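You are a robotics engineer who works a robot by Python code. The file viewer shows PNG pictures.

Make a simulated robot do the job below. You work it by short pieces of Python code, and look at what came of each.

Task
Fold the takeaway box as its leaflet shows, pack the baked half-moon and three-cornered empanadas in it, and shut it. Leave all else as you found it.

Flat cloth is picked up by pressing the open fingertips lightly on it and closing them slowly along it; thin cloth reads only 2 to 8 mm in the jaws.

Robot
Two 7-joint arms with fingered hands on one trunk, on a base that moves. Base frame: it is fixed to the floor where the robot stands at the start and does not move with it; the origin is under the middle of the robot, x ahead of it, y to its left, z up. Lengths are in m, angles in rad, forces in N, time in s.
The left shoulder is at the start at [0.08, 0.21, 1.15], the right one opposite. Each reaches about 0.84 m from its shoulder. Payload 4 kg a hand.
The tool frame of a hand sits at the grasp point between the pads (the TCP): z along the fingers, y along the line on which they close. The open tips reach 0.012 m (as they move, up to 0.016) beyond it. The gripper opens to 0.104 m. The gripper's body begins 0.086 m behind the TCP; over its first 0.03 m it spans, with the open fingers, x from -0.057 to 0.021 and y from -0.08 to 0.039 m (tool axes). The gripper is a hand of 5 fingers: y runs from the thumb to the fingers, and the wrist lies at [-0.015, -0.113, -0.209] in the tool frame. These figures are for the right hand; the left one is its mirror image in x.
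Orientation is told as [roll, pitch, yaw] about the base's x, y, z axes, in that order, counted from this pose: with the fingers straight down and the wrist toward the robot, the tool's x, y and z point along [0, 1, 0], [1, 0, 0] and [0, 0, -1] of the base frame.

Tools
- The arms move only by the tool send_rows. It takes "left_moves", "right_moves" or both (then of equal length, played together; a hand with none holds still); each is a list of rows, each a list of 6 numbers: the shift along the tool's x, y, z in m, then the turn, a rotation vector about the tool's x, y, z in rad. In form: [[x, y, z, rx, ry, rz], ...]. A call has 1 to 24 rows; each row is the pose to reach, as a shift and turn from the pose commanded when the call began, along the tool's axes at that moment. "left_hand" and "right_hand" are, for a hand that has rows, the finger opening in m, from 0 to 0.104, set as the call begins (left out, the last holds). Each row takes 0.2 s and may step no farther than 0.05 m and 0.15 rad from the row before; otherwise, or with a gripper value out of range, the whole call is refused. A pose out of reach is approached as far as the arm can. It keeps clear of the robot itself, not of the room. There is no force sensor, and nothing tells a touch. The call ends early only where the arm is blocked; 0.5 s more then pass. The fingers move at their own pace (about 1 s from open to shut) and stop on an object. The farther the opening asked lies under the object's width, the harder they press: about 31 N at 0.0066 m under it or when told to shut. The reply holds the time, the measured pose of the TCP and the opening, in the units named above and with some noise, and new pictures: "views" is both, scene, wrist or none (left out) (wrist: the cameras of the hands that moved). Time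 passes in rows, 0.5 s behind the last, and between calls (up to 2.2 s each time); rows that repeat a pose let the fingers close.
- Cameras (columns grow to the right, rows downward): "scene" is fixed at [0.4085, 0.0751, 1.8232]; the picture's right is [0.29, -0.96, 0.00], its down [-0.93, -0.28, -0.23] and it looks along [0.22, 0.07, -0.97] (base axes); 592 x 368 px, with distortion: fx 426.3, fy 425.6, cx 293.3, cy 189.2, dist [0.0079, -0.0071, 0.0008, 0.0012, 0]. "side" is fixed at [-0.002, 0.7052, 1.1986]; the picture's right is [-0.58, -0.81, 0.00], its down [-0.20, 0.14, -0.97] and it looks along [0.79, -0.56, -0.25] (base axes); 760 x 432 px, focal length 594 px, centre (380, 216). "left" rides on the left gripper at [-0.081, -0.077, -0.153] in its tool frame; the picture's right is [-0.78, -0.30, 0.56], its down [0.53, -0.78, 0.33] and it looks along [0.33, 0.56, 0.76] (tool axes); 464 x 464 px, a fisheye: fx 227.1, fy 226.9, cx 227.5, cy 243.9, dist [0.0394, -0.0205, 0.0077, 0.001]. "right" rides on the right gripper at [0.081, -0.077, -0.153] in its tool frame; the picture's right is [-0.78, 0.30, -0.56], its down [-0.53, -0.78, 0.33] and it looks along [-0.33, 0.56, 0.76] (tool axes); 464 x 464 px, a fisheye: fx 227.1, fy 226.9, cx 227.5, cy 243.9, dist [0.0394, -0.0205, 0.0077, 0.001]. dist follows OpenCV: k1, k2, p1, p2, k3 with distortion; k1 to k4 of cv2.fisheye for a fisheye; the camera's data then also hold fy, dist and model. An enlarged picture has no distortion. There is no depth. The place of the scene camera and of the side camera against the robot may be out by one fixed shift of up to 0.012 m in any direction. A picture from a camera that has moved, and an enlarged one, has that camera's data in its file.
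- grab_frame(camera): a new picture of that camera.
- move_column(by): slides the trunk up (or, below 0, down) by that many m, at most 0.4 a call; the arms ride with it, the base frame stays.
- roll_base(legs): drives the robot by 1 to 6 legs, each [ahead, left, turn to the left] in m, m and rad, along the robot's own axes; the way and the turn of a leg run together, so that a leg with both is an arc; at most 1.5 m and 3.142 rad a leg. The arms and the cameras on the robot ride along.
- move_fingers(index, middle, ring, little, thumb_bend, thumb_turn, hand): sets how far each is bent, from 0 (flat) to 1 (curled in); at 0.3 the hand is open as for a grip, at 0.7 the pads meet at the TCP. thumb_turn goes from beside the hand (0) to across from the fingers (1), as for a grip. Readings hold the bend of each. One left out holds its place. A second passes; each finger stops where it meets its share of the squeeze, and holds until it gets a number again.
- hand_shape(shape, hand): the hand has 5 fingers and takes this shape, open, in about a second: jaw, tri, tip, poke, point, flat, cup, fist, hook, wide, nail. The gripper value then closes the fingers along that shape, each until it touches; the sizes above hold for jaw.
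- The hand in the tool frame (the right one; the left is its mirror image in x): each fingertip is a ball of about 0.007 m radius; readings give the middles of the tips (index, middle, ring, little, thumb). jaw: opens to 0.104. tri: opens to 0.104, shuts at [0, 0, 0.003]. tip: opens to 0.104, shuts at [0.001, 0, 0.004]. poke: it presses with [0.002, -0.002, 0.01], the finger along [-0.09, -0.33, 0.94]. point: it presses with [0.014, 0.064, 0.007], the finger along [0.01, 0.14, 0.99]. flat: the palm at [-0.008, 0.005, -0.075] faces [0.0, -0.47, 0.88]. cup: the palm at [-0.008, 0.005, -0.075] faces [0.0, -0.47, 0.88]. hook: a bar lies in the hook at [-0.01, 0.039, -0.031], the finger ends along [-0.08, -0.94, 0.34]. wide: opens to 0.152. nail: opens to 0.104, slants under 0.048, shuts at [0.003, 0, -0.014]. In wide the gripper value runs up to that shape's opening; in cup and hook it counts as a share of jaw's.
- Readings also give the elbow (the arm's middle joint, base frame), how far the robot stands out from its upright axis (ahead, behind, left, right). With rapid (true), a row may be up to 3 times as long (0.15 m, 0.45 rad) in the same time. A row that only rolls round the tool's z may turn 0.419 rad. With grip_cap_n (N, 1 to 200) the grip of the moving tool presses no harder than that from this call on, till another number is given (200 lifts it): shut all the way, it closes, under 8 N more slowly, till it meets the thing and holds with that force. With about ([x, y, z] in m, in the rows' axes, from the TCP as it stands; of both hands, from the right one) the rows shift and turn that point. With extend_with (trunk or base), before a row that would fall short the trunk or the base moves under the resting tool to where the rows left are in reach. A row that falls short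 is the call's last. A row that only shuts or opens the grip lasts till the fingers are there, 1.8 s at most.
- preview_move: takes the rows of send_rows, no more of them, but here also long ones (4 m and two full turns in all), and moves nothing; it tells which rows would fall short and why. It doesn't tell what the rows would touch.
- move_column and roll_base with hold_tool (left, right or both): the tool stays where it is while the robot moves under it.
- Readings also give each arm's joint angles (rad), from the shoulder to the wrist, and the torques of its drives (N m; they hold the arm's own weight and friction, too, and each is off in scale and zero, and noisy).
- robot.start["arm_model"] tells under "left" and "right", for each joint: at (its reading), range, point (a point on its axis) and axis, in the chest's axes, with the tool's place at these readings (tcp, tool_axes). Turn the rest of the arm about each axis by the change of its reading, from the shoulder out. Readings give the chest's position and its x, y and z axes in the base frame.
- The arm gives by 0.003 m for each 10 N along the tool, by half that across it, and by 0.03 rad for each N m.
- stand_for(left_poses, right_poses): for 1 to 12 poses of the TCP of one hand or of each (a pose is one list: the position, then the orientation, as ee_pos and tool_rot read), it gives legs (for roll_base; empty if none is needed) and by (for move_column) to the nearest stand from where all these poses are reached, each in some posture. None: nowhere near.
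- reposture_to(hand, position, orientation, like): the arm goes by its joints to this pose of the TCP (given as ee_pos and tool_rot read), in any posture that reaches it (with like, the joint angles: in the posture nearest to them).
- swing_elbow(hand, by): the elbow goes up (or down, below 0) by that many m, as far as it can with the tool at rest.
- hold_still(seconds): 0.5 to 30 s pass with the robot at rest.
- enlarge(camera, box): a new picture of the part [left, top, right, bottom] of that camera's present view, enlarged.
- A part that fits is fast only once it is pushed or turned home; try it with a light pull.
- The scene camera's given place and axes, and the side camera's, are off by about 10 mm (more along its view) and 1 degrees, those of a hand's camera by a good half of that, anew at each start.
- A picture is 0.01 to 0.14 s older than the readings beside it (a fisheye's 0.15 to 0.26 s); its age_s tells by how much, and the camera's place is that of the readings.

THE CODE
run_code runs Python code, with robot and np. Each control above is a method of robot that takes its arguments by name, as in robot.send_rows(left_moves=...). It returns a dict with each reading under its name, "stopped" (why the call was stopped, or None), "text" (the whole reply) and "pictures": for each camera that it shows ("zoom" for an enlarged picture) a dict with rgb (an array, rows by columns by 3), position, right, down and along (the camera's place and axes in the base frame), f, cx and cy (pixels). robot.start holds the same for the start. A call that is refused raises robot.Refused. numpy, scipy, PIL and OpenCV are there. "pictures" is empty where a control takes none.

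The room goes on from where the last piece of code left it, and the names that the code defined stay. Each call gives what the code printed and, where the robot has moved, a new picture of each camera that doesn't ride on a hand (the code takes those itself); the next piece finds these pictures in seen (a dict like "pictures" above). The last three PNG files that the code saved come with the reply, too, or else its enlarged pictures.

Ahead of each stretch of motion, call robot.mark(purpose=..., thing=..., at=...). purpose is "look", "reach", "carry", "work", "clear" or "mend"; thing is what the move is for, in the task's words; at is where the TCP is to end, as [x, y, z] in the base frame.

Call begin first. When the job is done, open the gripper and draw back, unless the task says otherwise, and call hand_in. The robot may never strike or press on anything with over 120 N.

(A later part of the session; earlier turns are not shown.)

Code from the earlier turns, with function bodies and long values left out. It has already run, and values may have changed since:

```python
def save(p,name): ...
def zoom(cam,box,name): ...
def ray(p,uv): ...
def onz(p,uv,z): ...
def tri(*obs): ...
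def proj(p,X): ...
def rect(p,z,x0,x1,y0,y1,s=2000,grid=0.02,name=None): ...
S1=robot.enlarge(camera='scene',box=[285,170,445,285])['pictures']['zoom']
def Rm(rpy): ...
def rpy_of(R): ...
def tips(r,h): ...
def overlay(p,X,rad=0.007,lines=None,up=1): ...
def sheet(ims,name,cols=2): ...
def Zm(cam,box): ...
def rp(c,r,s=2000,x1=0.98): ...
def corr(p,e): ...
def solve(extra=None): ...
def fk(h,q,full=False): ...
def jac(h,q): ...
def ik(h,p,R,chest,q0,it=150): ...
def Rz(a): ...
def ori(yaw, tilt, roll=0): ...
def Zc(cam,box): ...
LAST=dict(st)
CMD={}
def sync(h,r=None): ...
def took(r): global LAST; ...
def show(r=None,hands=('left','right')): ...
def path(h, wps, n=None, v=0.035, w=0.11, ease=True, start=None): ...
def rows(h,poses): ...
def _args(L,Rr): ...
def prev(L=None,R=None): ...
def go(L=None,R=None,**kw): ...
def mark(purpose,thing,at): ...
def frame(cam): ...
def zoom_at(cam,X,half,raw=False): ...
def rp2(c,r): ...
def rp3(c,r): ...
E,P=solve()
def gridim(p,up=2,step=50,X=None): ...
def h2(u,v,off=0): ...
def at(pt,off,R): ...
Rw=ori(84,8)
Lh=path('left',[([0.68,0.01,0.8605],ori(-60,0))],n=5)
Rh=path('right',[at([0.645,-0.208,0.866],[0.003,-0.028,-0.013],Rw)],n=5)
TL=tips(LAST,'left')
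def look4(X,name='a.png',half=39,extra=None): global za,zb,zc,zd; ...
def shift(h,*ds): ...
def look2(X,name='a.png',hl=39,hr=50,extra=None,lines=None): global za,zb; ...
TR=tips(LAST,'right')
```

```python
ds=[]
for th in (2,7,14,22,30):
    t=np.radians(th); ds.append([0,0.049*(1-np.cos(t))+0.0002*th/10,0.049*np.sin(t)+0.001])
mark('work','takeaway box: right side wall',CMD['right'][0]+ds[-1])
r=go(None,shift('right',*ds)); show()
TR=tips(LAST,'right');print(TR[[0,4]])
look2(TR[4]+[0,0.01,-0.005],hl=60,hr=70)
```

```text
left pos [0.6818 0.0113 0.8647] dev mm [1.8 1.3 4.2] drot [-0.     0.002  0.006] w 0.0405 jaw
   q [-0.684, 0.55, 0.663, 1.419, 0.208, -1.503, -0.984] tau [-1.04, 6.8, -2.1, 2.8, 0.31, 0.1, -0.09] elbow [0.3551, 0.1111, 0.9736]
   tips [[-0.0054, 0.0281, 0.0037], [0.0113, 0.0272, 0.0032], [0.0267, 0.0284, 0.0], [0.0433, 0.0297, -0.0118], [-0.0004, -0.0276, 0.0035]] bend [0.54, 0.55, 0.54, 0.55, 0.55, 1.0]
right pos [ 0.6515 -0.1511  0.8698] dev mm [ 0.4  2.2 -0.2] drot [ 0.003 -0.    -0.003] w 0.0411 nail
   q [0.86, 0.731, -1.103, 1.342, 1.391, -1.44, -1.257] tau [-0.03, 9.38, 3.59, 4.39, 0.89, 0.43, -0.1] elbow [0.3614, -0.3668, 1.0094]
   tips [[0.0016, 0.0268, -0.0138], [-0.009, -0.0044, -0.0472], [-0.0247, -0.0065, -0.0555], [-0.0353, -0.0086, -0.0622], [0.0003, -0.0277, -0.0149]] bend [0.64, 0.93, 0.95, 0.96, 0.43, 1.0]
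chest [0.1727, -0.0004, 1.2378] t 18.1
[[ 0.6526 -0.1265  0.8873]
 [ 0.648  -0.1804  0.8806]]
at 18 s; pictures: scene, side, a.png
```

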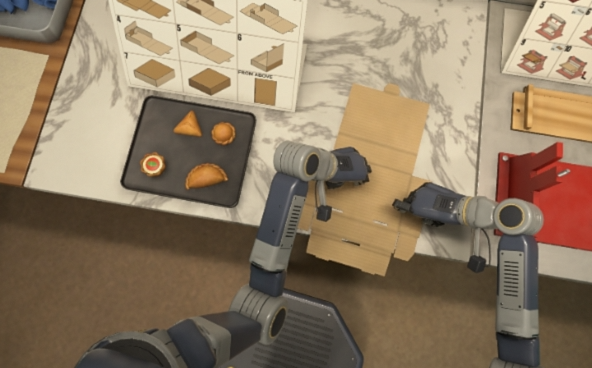

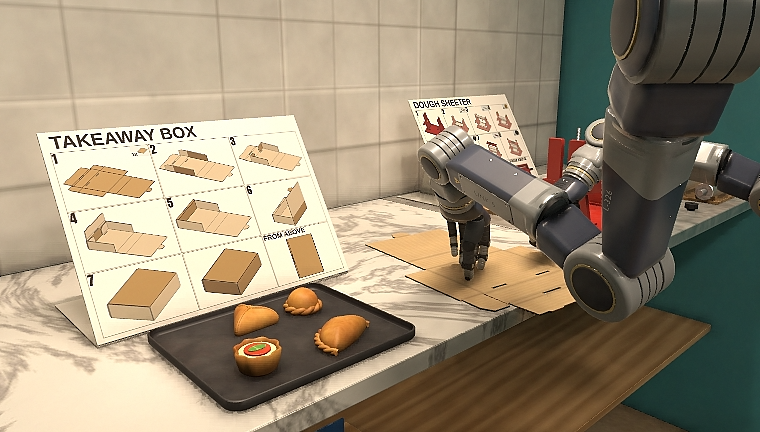

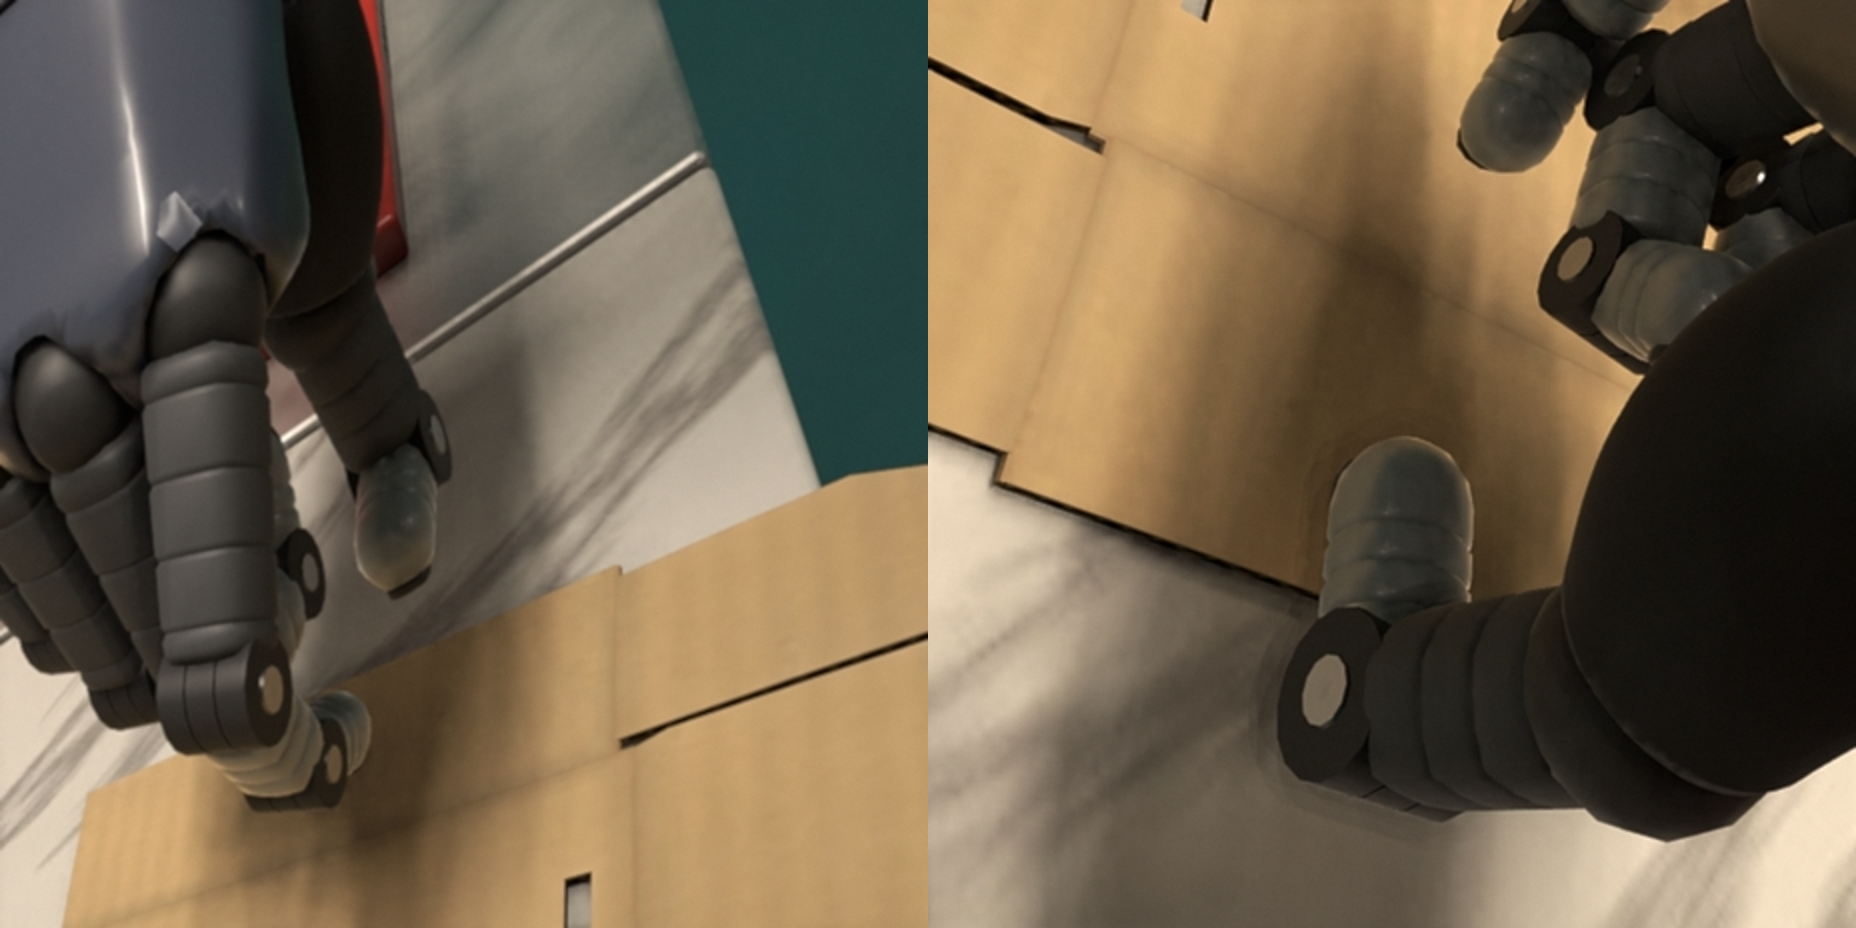

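```python
ZTOP=0.8515
fr=frame('right');fl=frame('left');S=Zc('scene',[280,150,460,290])
sheet([rect(fr,ZTOP,0.48,0.78,-0.24,0.14,s=2000),rect(fl,ZTOP,0.48,0.78,-0.24,0.14,s=2000),rect(S,ZTOP,0.48,0.78,-0.24,0.14,s=2000),rect(corr(S1,E['scene']),ZTOP,0.48,0.78,-0.24,0.14,s=2000)],'a.png')
```

```text
at 18 s; pictures: a.png
```

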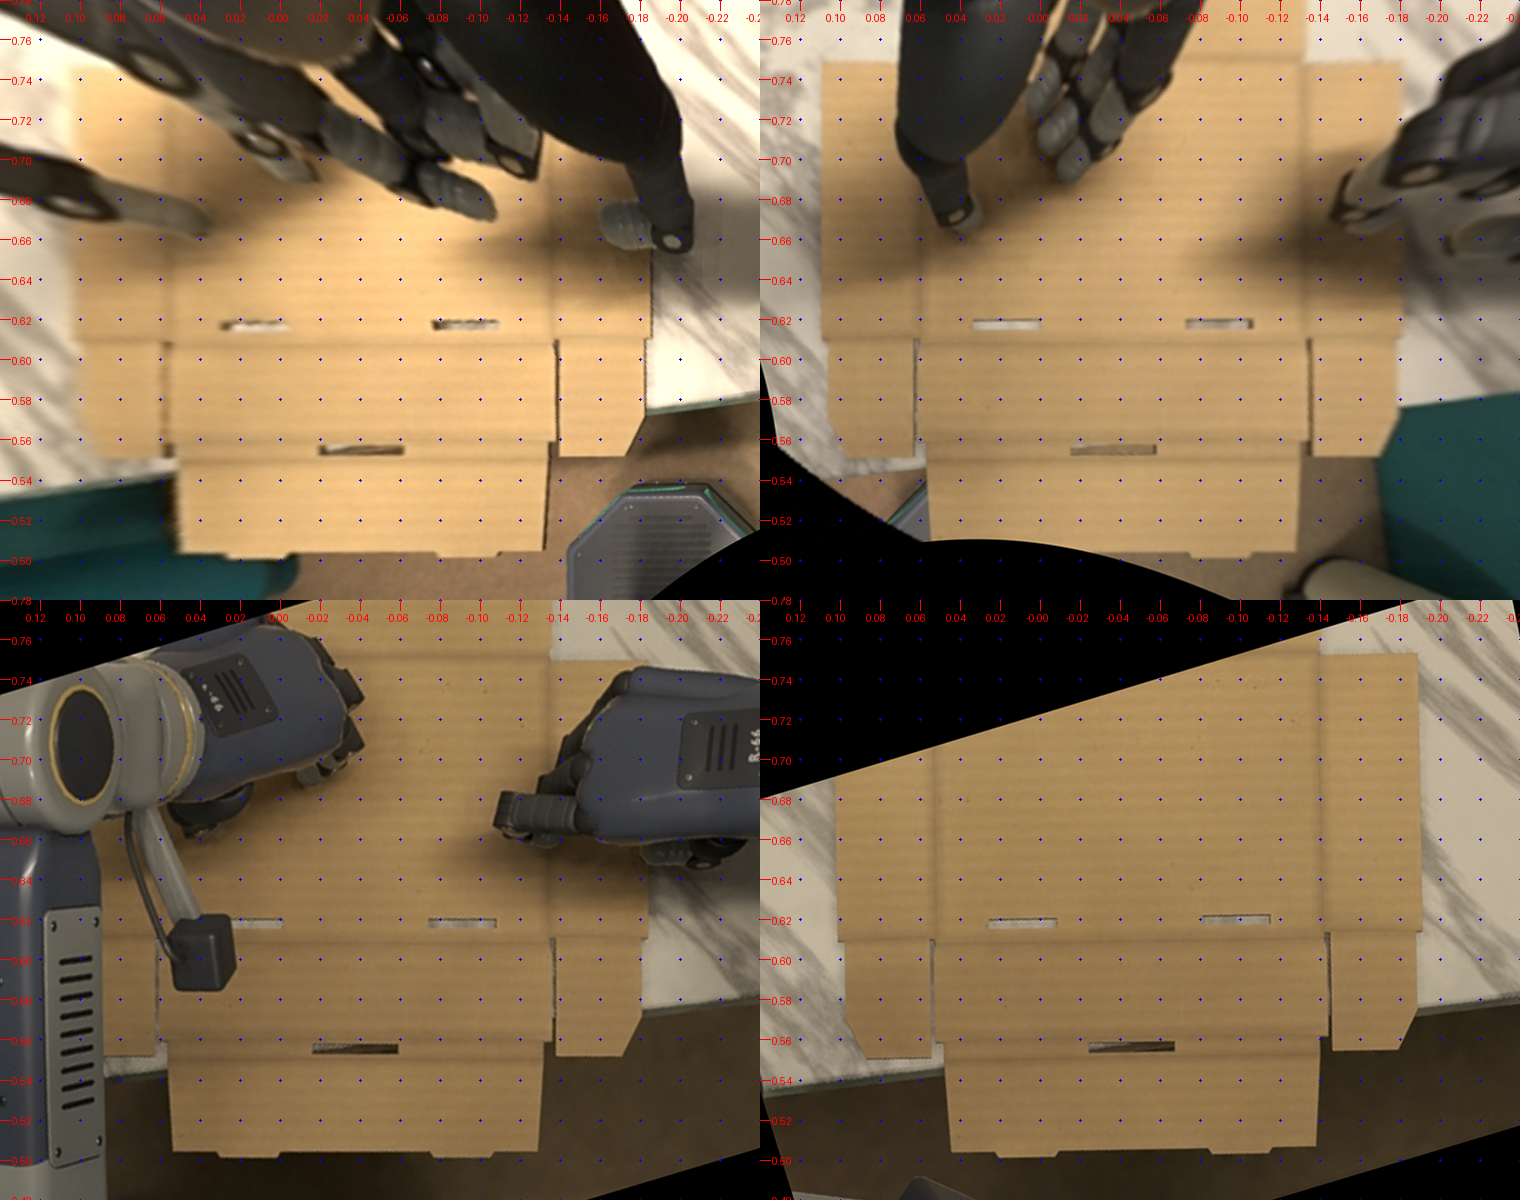

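```python
def force(h,q,dtau,off=(0,0,0)):
    tcp,Rt,pts,axs=fk(h,q,True); c=tcp+Rt@np.array(off)
    J=np.cross(axs,c-pts); F=np.linalg.lstsq(J,-np.array(dtau),rcond=None)[0]
    return F.round(1),(J@F+dtau).round(2)
qR=[0.871,0.717,-1.119,1.286,1.384,-1.417,-1.321];t0=np.array([-0.17,9.47,3.68,4.27,0.93,0.43,-0.11])
print('R on counter',force('right',qR,np.array([-1.05,7.99,2.54,3.62,0.77,0.32,-0.05])-t0,(0,-.025,-.005)))
print('R pushing',force('right',qR,np.array([-3.7,4.76,0.74,4.63,1.66,0.75,-0.01])-t0,(0,-.025,-.005)))
qL=LAST['left_joint angles'];t0=np.array([-0.35,10.45,-2.28,5.63,0.76,0.53,-0.07])
for t in ([0.18,6.93,-1.6,3.12,-0.36,0.44,-0.12],[-0.84,6.83,-1.75,2.76,0.18,0.04,-0.04],[-1.04,6.8,-2.1,2.8,0.31,0.1,-0.09]): print('L',force('left',qL,np.array(t)-t0,(0,0,.01)))
TL=tips(LAST,'left')
a=zoom_at('right',TL[0],39);b=zoom_at('side',TL[[0,4]].mean(0),64)
sheet([overlay(a,None,up=2),overlay(b,None)],'a.png')
```

```text
R on counter (array([ 0.2, -1.9,  3.9]), array([-0.11,  0.08, -0.02, -0.02, -0.08, -0.07,  0.06]))
R pushing (array([ 0.3, -9.4,  7. ]), array([ 0.23, -0.16, -0.12,  0.35, -0.25,  0.2 ,  0.  ]))
L (array([-1.7, -0.4,  8.7]), array([ 0.01,  0.05, -0.02, -0.05, -0.09, -0.04,  0.09]))
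L (array([0. , 1.1, 8.5]), array([-0.03,  0.06,  0.23, -0.06,  0.05, -0.04,  0.07]))
L (array([0.2, 1.5, 8.5]), array([ 0.  , -0.05, -0.01,  0.04,  0.07,  0.05,  0.  ]))
at 18 s; pictures: a.png
```

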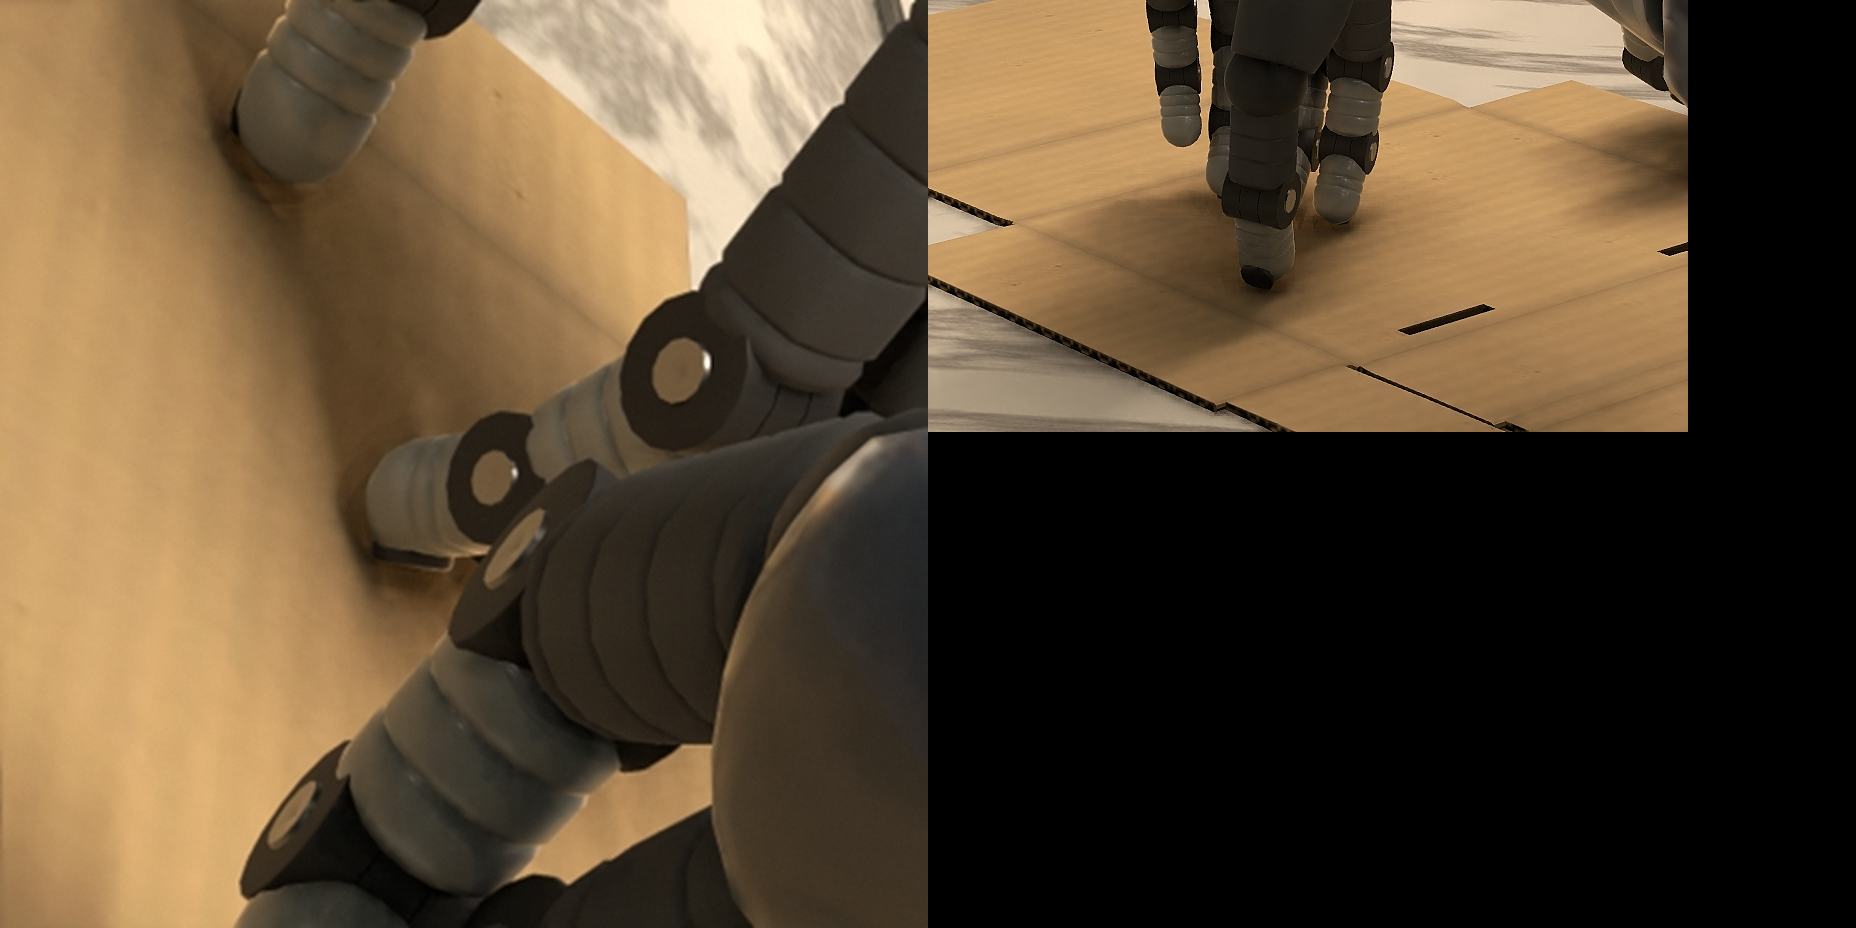

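```python
Rf=ori(-55,-10)
tgt=at([0.685,-0.038,0.888],[0.011,0.105,-0.019],Rf)
print(tgt[0])
mark('mend','takeaway box',tgt[0])
Lh=path('left',[(CMD['left'][0]+[-0.004,0.006,0.02],ori(-59,-2)),tgt],n=6)
r=go(Lh,None,left_hand=0.08)
r=took(robot.hand_shape(shape='flat',hand='left'));show()
TL=tips(LAST,'left');print(TL)
a=zoom_at('right',TL[1],80);b=zoom_at('side',TL[[1,4]].mean(0),100)
sheet([overlay(a,TL,up=2),overlay(b,TL)],'a.png')
```

```text
[0.6148 0.0431 0.8875]
left pos [0.6153 0.0446 0.8873] dev mm [ 0.5  1.5 -0.2] drot [-0.001  0.001 -0.001] w 0.0961 flat
   q [-0.784, 0.45, 0.653, 1.695, 0.077, -1.731, -0.803] tau [-0.15, 8.4, -1.74, 5.48, 0.66, 0.64, -0.04] elbow [0.3225, 0.1191, 0.96]
   tips [[-0.0108, 0.0926, -0.0202], [0.0116, 0.1032, -0.016], [0.0327, 0.0928, -0.0196], [0.0532, 0.0714, -0.0301], [-0.0465, 0.0539, -0.0461]] bend [0.04, 0.03, 0.04, 0.06, 0.33, 0.18]
right pos [ 0.6516 -0.1513  0.8698] dev mm [ 0.5  2.  -0.2] drot [ 0.001 -0.    -0.003] w 0.0411 nail
   q [0.862, 0.731, -1.105, 1.346, 1.391, -1.44, -1.255] tau [0.08, 8.8, 3.57, 4.51, 0.86, 0.42, -0.11] elbow [0.3614, -0.3668, 1.0094]
   tips [[0.0016, 0.0268, -0.0138], [-0.009, -0.0044, -0.0472], [-0.0247, -0.0065, -0.0555], [-0.0353, -0.0086, -0.0622], [0.0003, -0.0277, -0.0149]] bend [0.64, 0.93, 0.95, 0.96, 0.43, 1.0]
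chest [0.1727, -0.0018, 1.2369] t 20.7
[[ 0.6607 -0.0392  0.8912]
 [ 0.6846 -0.0343  0.8852]
 [ 0.6964 -0.0144  0.8905]
 [ 0.7022  0.0132  0.9045]
 [ 0.6122 -0.0321  0.9234]]
at 21 s; pictures: scene, side, a.png
```

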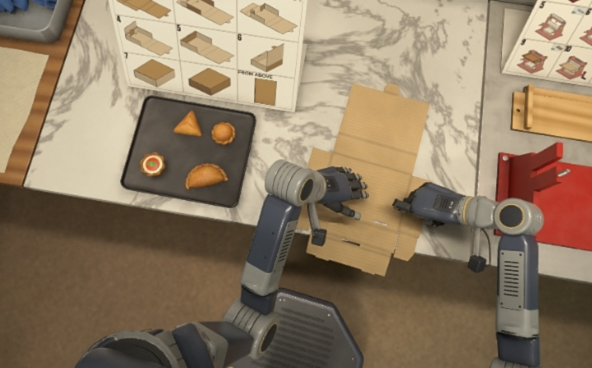

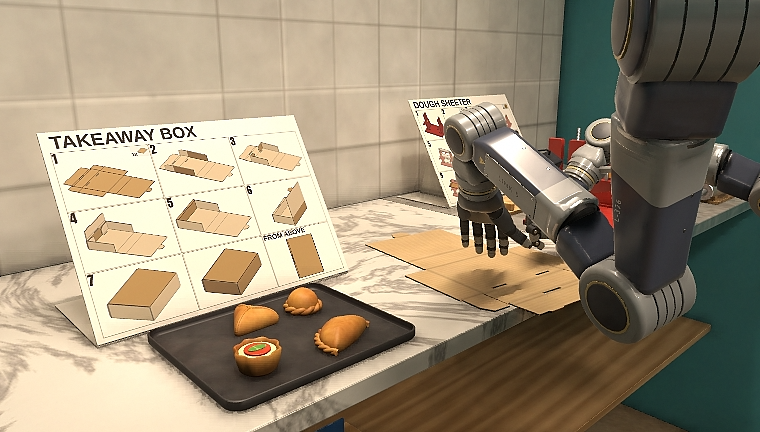

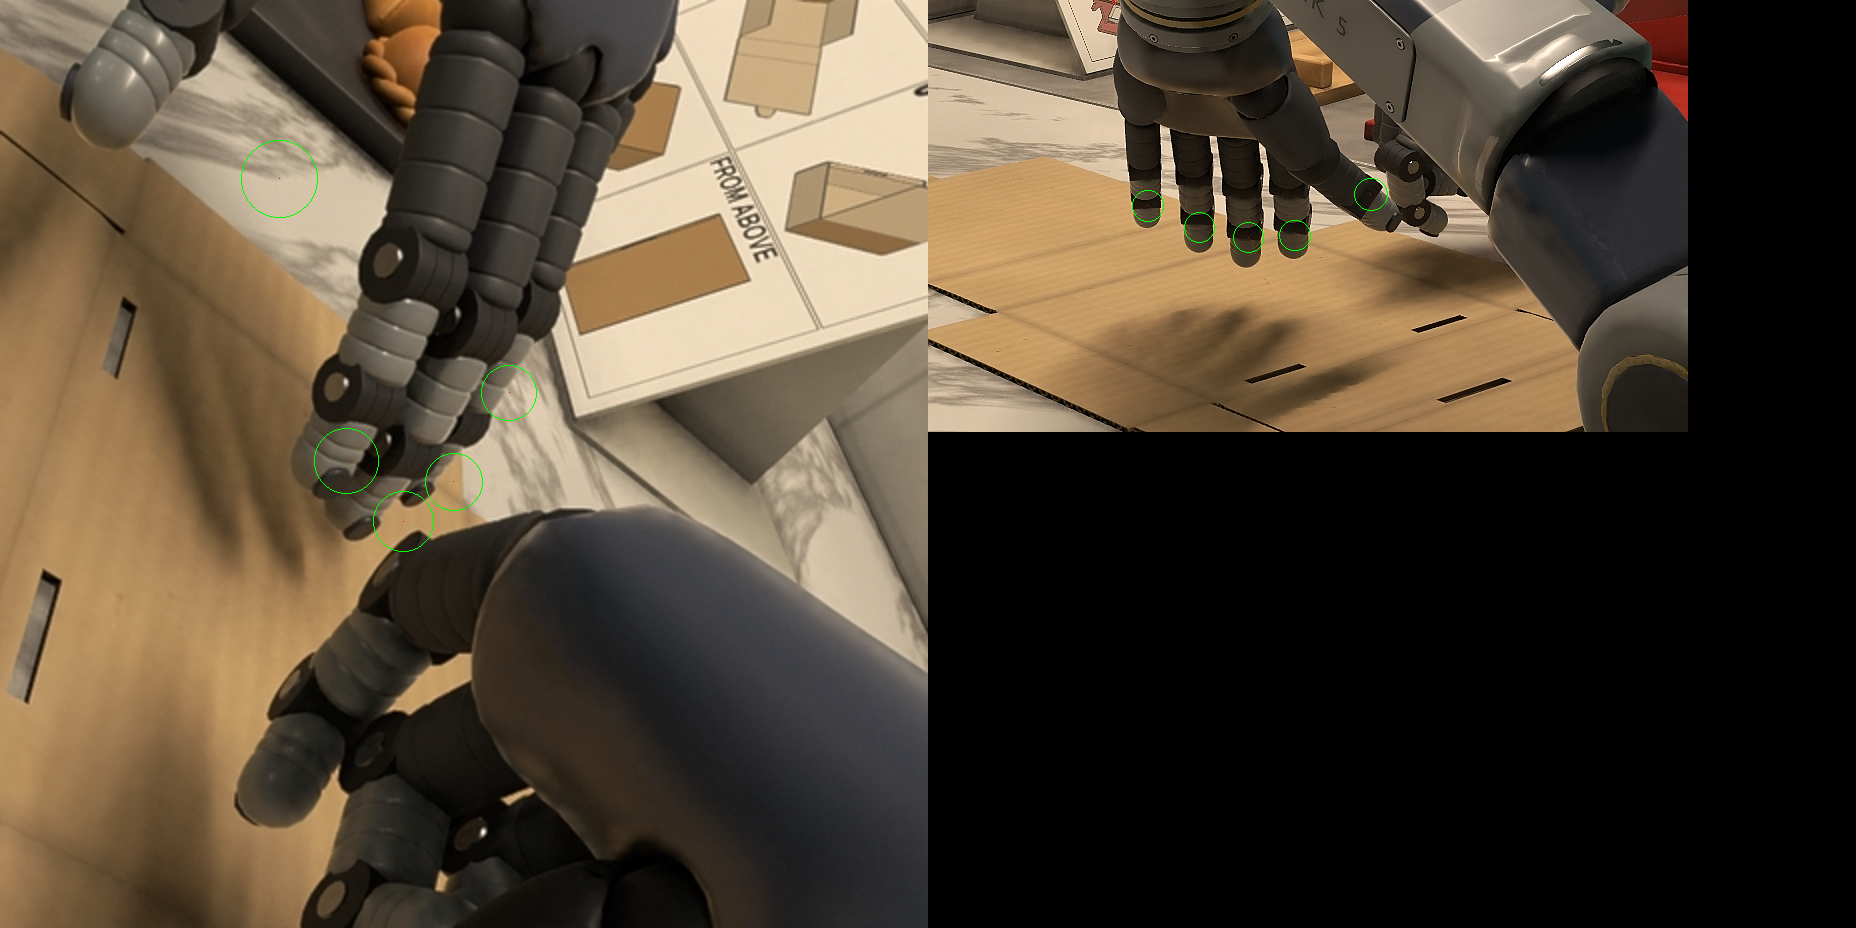

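```python
BF=[np.array([0.610,-0.037,0.8515]),0.0]
def B(u,v,w=0,bf=None):
    bf=bf or BF; return bf[0]+Rz(bf[1])@np.array([u,v,w],float)
def oriB(yaw,tilt,roll=0): return ori(yaw+np.degrees(BF[1]),tilt,roll)
def carry(pose,b0,b1,t):
    o=b0[0]+(b1[0]-b0[0])*t; dR=Rz((b1[1]-b0[1])*t)
    return (o+dR@(pose[0]-b0[0]),dR@pose[1])
Rf=ori(-55,-6)
hold=at([0.683,-0.036,0.8515],[0.0116,0.105,-0.019],Rf)
mark('reach','takeaway box',hold[0])
r=go(path('left',[hold],n=4),None);show(hands=['left'])
print(tips(LAST,'left'),force('left',LAST['left_joint angles'],np.array(LAST['left_joint torques'])-np.array([-0.15,8.4,-1.74,5.48,0.66,0.64,-0.04]),(0.01,0.1,-0.015)))
```

```text
left pos [0.6135 0.0468 0.8445] dev mm [1.  2.3 0.9] drot [-0.013 -0.008  0.001] w 0.0002 flat
   q [-0.808, 0.309, 0.695, 1.672, 0.216, -1.536, -0.829] tau [-1.43, 6.04, -1.99, 4.54, 0.44, 0.42, -0.05] elbow [0.292, 0.1467, 0.9492]
   tips [[-0.012, 0.0964, -0.0254], [0.0094, 0.1088, -0.0229], [0.0337, 0.097, -0.0234], [0.0549, 0.0761, -0.0359], [-0.04, 0.0564, -0.0467]] bend [0.0, 0.0, 0.0, 0.0, 0.7, 0.0]
chest [0.1712, -0.0005, 1.2377] t 22.0
[[ 0.6602 -0.0405  0.8611]
 [ 0.6846 -0.0382  0.8575]
 [ 0.6978 -0.0146  0.8591]
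 [ 0.7039  0.0137  0.8734]
 [ 0.6155 -0.0256  0.886 ]] (array([2.6, 0.3, 2.6]), array([-0.54, -0.54,  0.1 ,  0.43, -0.08,  0.76,  0.12]))
at 22 s; pictures: scene, side
```

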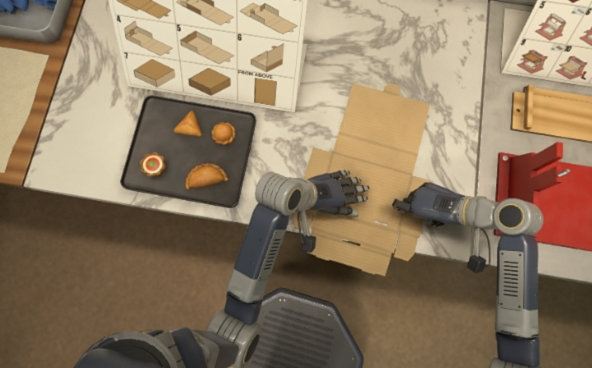

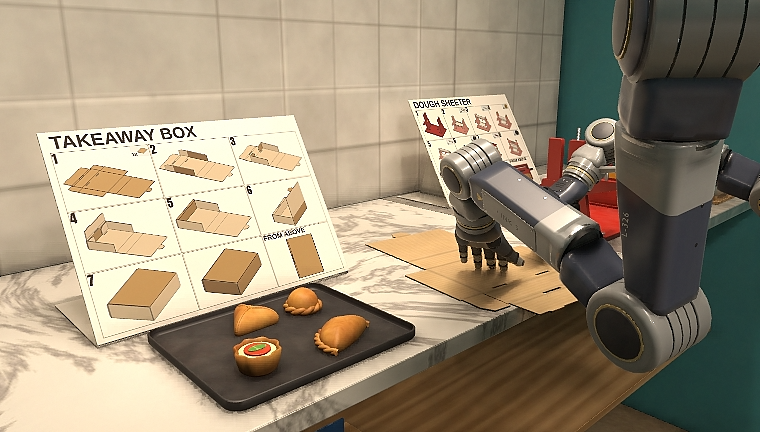

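```python
b0=[BF[0].copy(),BF[1]]; b1=[np.array([0.524,-0.035,0.8515]),np.radians(6.5)]
h0=(CMD['left'][0]+[0,0,-0.004],CMD['left'][1])
Lh=[h0]+[carry(h0,b0,b1,t) for t in (0.04,0.14,0.3,0.5,0.7,0.86,0.96,1.0)]
BF=b1
TH=np.array([0.0005,-0.031,-0.0147])
RwR=oriB(70,30)
pre=at(B(0.010,-0.168,0.022),TH,RwR)
Rh=path('right',[pre],n=9)
prev(Lh,Rh)
mark('work','takeaway box',Lh[-1][0])
r=go(Lh,Rh,right_hand=0.046);show()
def top(name='a.png',z=None,x0=0.40,x1=0.72,y0=-0.24,y1=0.16,cams=('right','left','scene')):
    ims=[]
    for c in cams:
        p=frame(c) if c!='scene' else zoom_at('scene',[(x0+x1)/2,(y0+y1)/2,0.85],115)
        ims.append(rect(p,z or ZTOP,x0,x1,y0,y1,s=2000))
    sheet(ims,name)
top()
```

```text
every row is in reach
left fingertips at the last pose, as now bent (base frame): [[0.573, -0.035, 0.855], [0.598, -0.03, 0.851], [0.607, -0.005, 0.854], [0.611, 0.024, 0.868], [0.528, -0.025, 0.881]]
right fingertips at the last pose, as now bent (base frame): [[0.563, -0.15, 0.902], [0.564, -0.195, 0.915], [0.578, -0.205, 0.921], [0.587, -0.212, 0.926], [0.553, -0.197, 0.875]]
left pos [0.5208 0.0452 0.8442] dev mm [ 3.6 -1.1  4.6] drot [-0.023 -0.028  0.01 ] w 0.0002 flat
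   q [-0.991, -0.098, 0.586, 2.002, 0.278, -1.386, -0.394] tau [-1.16, -0.6, -1.14, 2.76, 0.19, -1.33, -0.18] elbow [0.2124, 0.2402, 0.9407]
   tips [[-0.0127, 0.0976, -0.0246], [0.0111, 0.1067, -0.0214], [0.0331, 0.0976, -0.0242], [0.0549, 0.0761, -0.0359], [-0.0407, 0.0563, -0.0472]] bend [0.0, 0.0, 0.0, 0.0, 0.7, 0.0]
right pos [ 0.5622 -0.168   0.8763] dev mm [ 0.8 -0.3  0. ] drot [ 0.001 -0.004 -0.004] w 0.0464 nail
   q [1.45, 0.291, -1.148, 1.567, 1.443, -1.655, -1.487] tau [-0.12, 4.18, 1.8, 4.81, 1.12, 0.14, -0.14] elbow [0.2416, -0.2883, 0.946]
   tips [[0.0007, 0.03, -0.0139], [-0.009, -0.0044, -0.0472], [-0.0247, -0.0065, -0.0555], [-0.0353, -0.0086, -0.0622], [0.0007, -0.0302, -0.0145]] bend [0.61, 0.93, 0.95, 0.96, 0.39, 1.0]
chest [0.1715, -0.0007, 1.2362] t 24.3
at 24 s; pictures: scene, side, a.png
```

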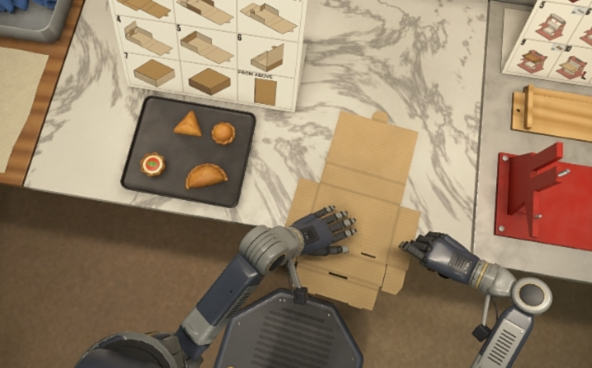

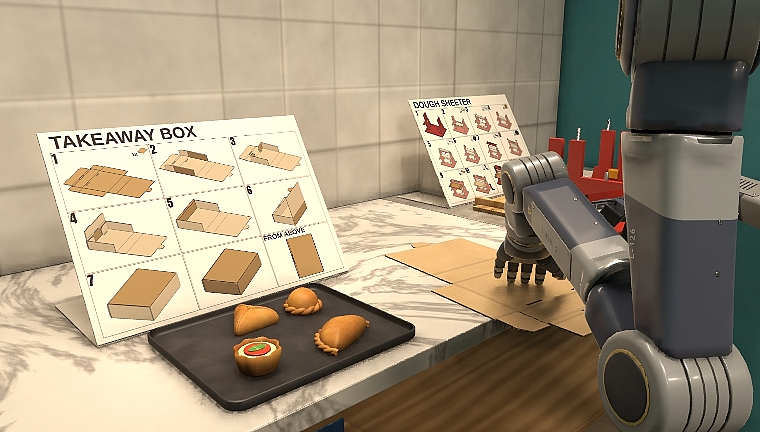

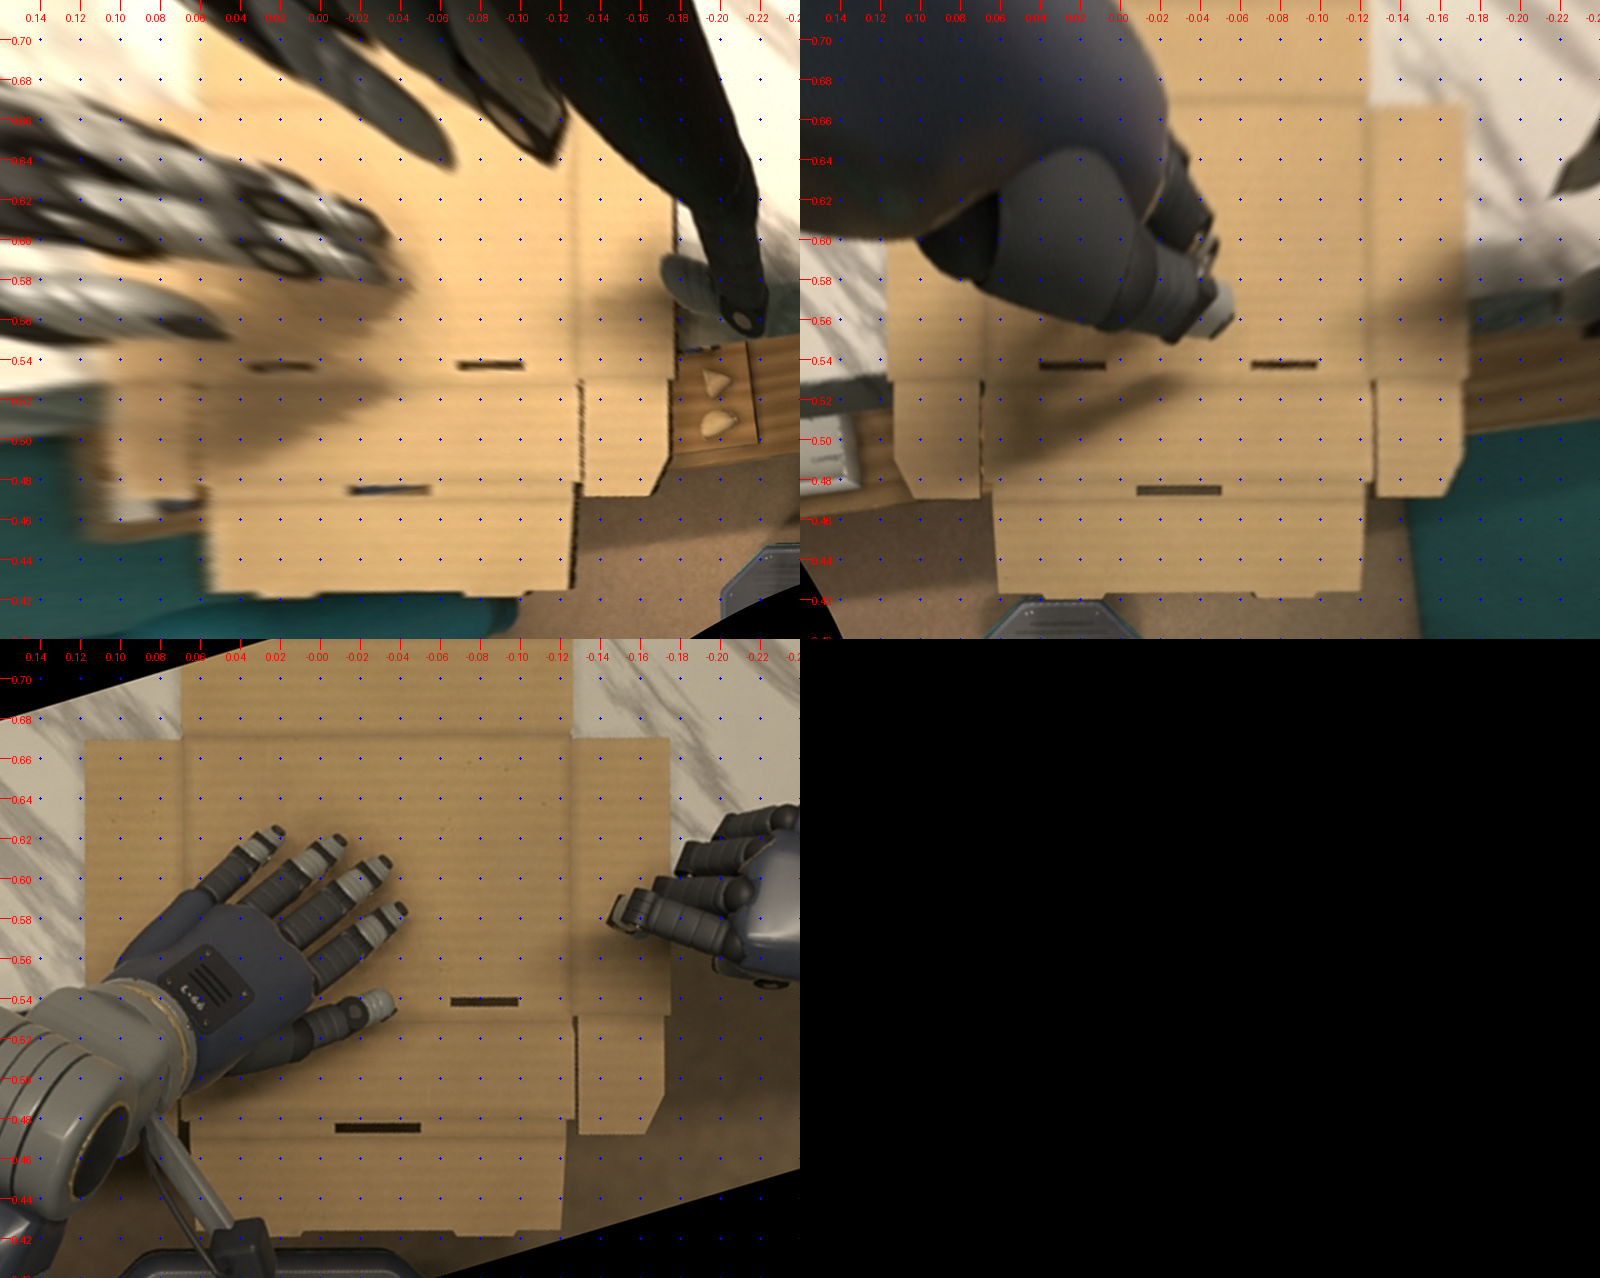

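```python
b0=[np.array([0.529,-0.029,0.8515]),0.0]; b1=[np.array([0.514,-0.031,0.8515]),np.radians(2)]
h0=CMD['left']
Lh=[carry(h0,b0,b1,t) for t in (0.2,0.6,0.9,1.0)]
BF=[np.array([0.514,-0.030,0.8515]),np.radians(1)]
RwR=oriB(72,30);TH=np.array([0.0007,-0.0302,-0.0145])
Rh=path('right',[at(B(0.024,-0.168,0.005),TH,RwR),at(B(0.022,-0.163,-0.013),TH,RwR),at(B(0.022,-0.145,-0.016),TH,RwR),at(B(0.022,-0.136,-0.014),TH,RwR)],n=7)
mark('reach','takeaway box: right side wall',Rh[-1][0])
r=go(Lh,Rh);show();TR=tips(LAST,'right');print(TR[[0,4]])
top(); look2(TR[4],'b.png',hl=70,hr=70)
```

```text
left pos [0.5042 0.044  0.8454] dev mm [4.6 0.2 5.8] drot [-0.027 -0.029  0.004] w 0.0002 flat
   q [-1.011, -0.176, 0.531, 2.054, 0.255, -1.34, -0.284] tau [-1.0, -2.04, -1.31, 2.04, 0.07, -1.5, -0.18] elbow [0.2045, 0.2622, 0.9467]
   tips [[-0.0127, 0.0976, -0.0246], [0.0099, 0.1056, -0.02], [0.0331, 0.0976, -0.0242], [0.0549, 0.0761, -0.0359], [-0.0407, 0.0563, -0.0472]] bend [0.0, 0.0, 0.0, 0.0, 0.7, 0.0]
right pos [ 0.5492 -0.1324  0.8391] dev mm [ 0.4  1.5 -0.9] drot [ 0.002 -0.002  0.003] w 0.0464 nail
   q [1.609, 0.01, -1.169, 1.587, 1.182, -1.71, -1.611] tau [-0.21, 1.06, 0.17, 5.05, 1.27, 0.14, -0.1] elbow [0.2297, -0.2026, 0.9366]
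   tips [[0.0007, 0.03, -0.0139], [-0.009, -0.0044, -0.0472], [-0.0247, -0.0065, -0.0555], [-0.0353, -0.0086, -0.0622], [0.0007, -0.0302, -0.0145]] bend [0.61, 0.93, 0.95, 0.96, 0.39, 1.0]
chest [0.1714, -0.0007, 1.2362] t 26.2
[[ 0.554  -0.114   0.8662]
 [ 0.5389 -0.1642  0.8365]]
at 26 s; pictures: scene, side, a.png, b.png
```

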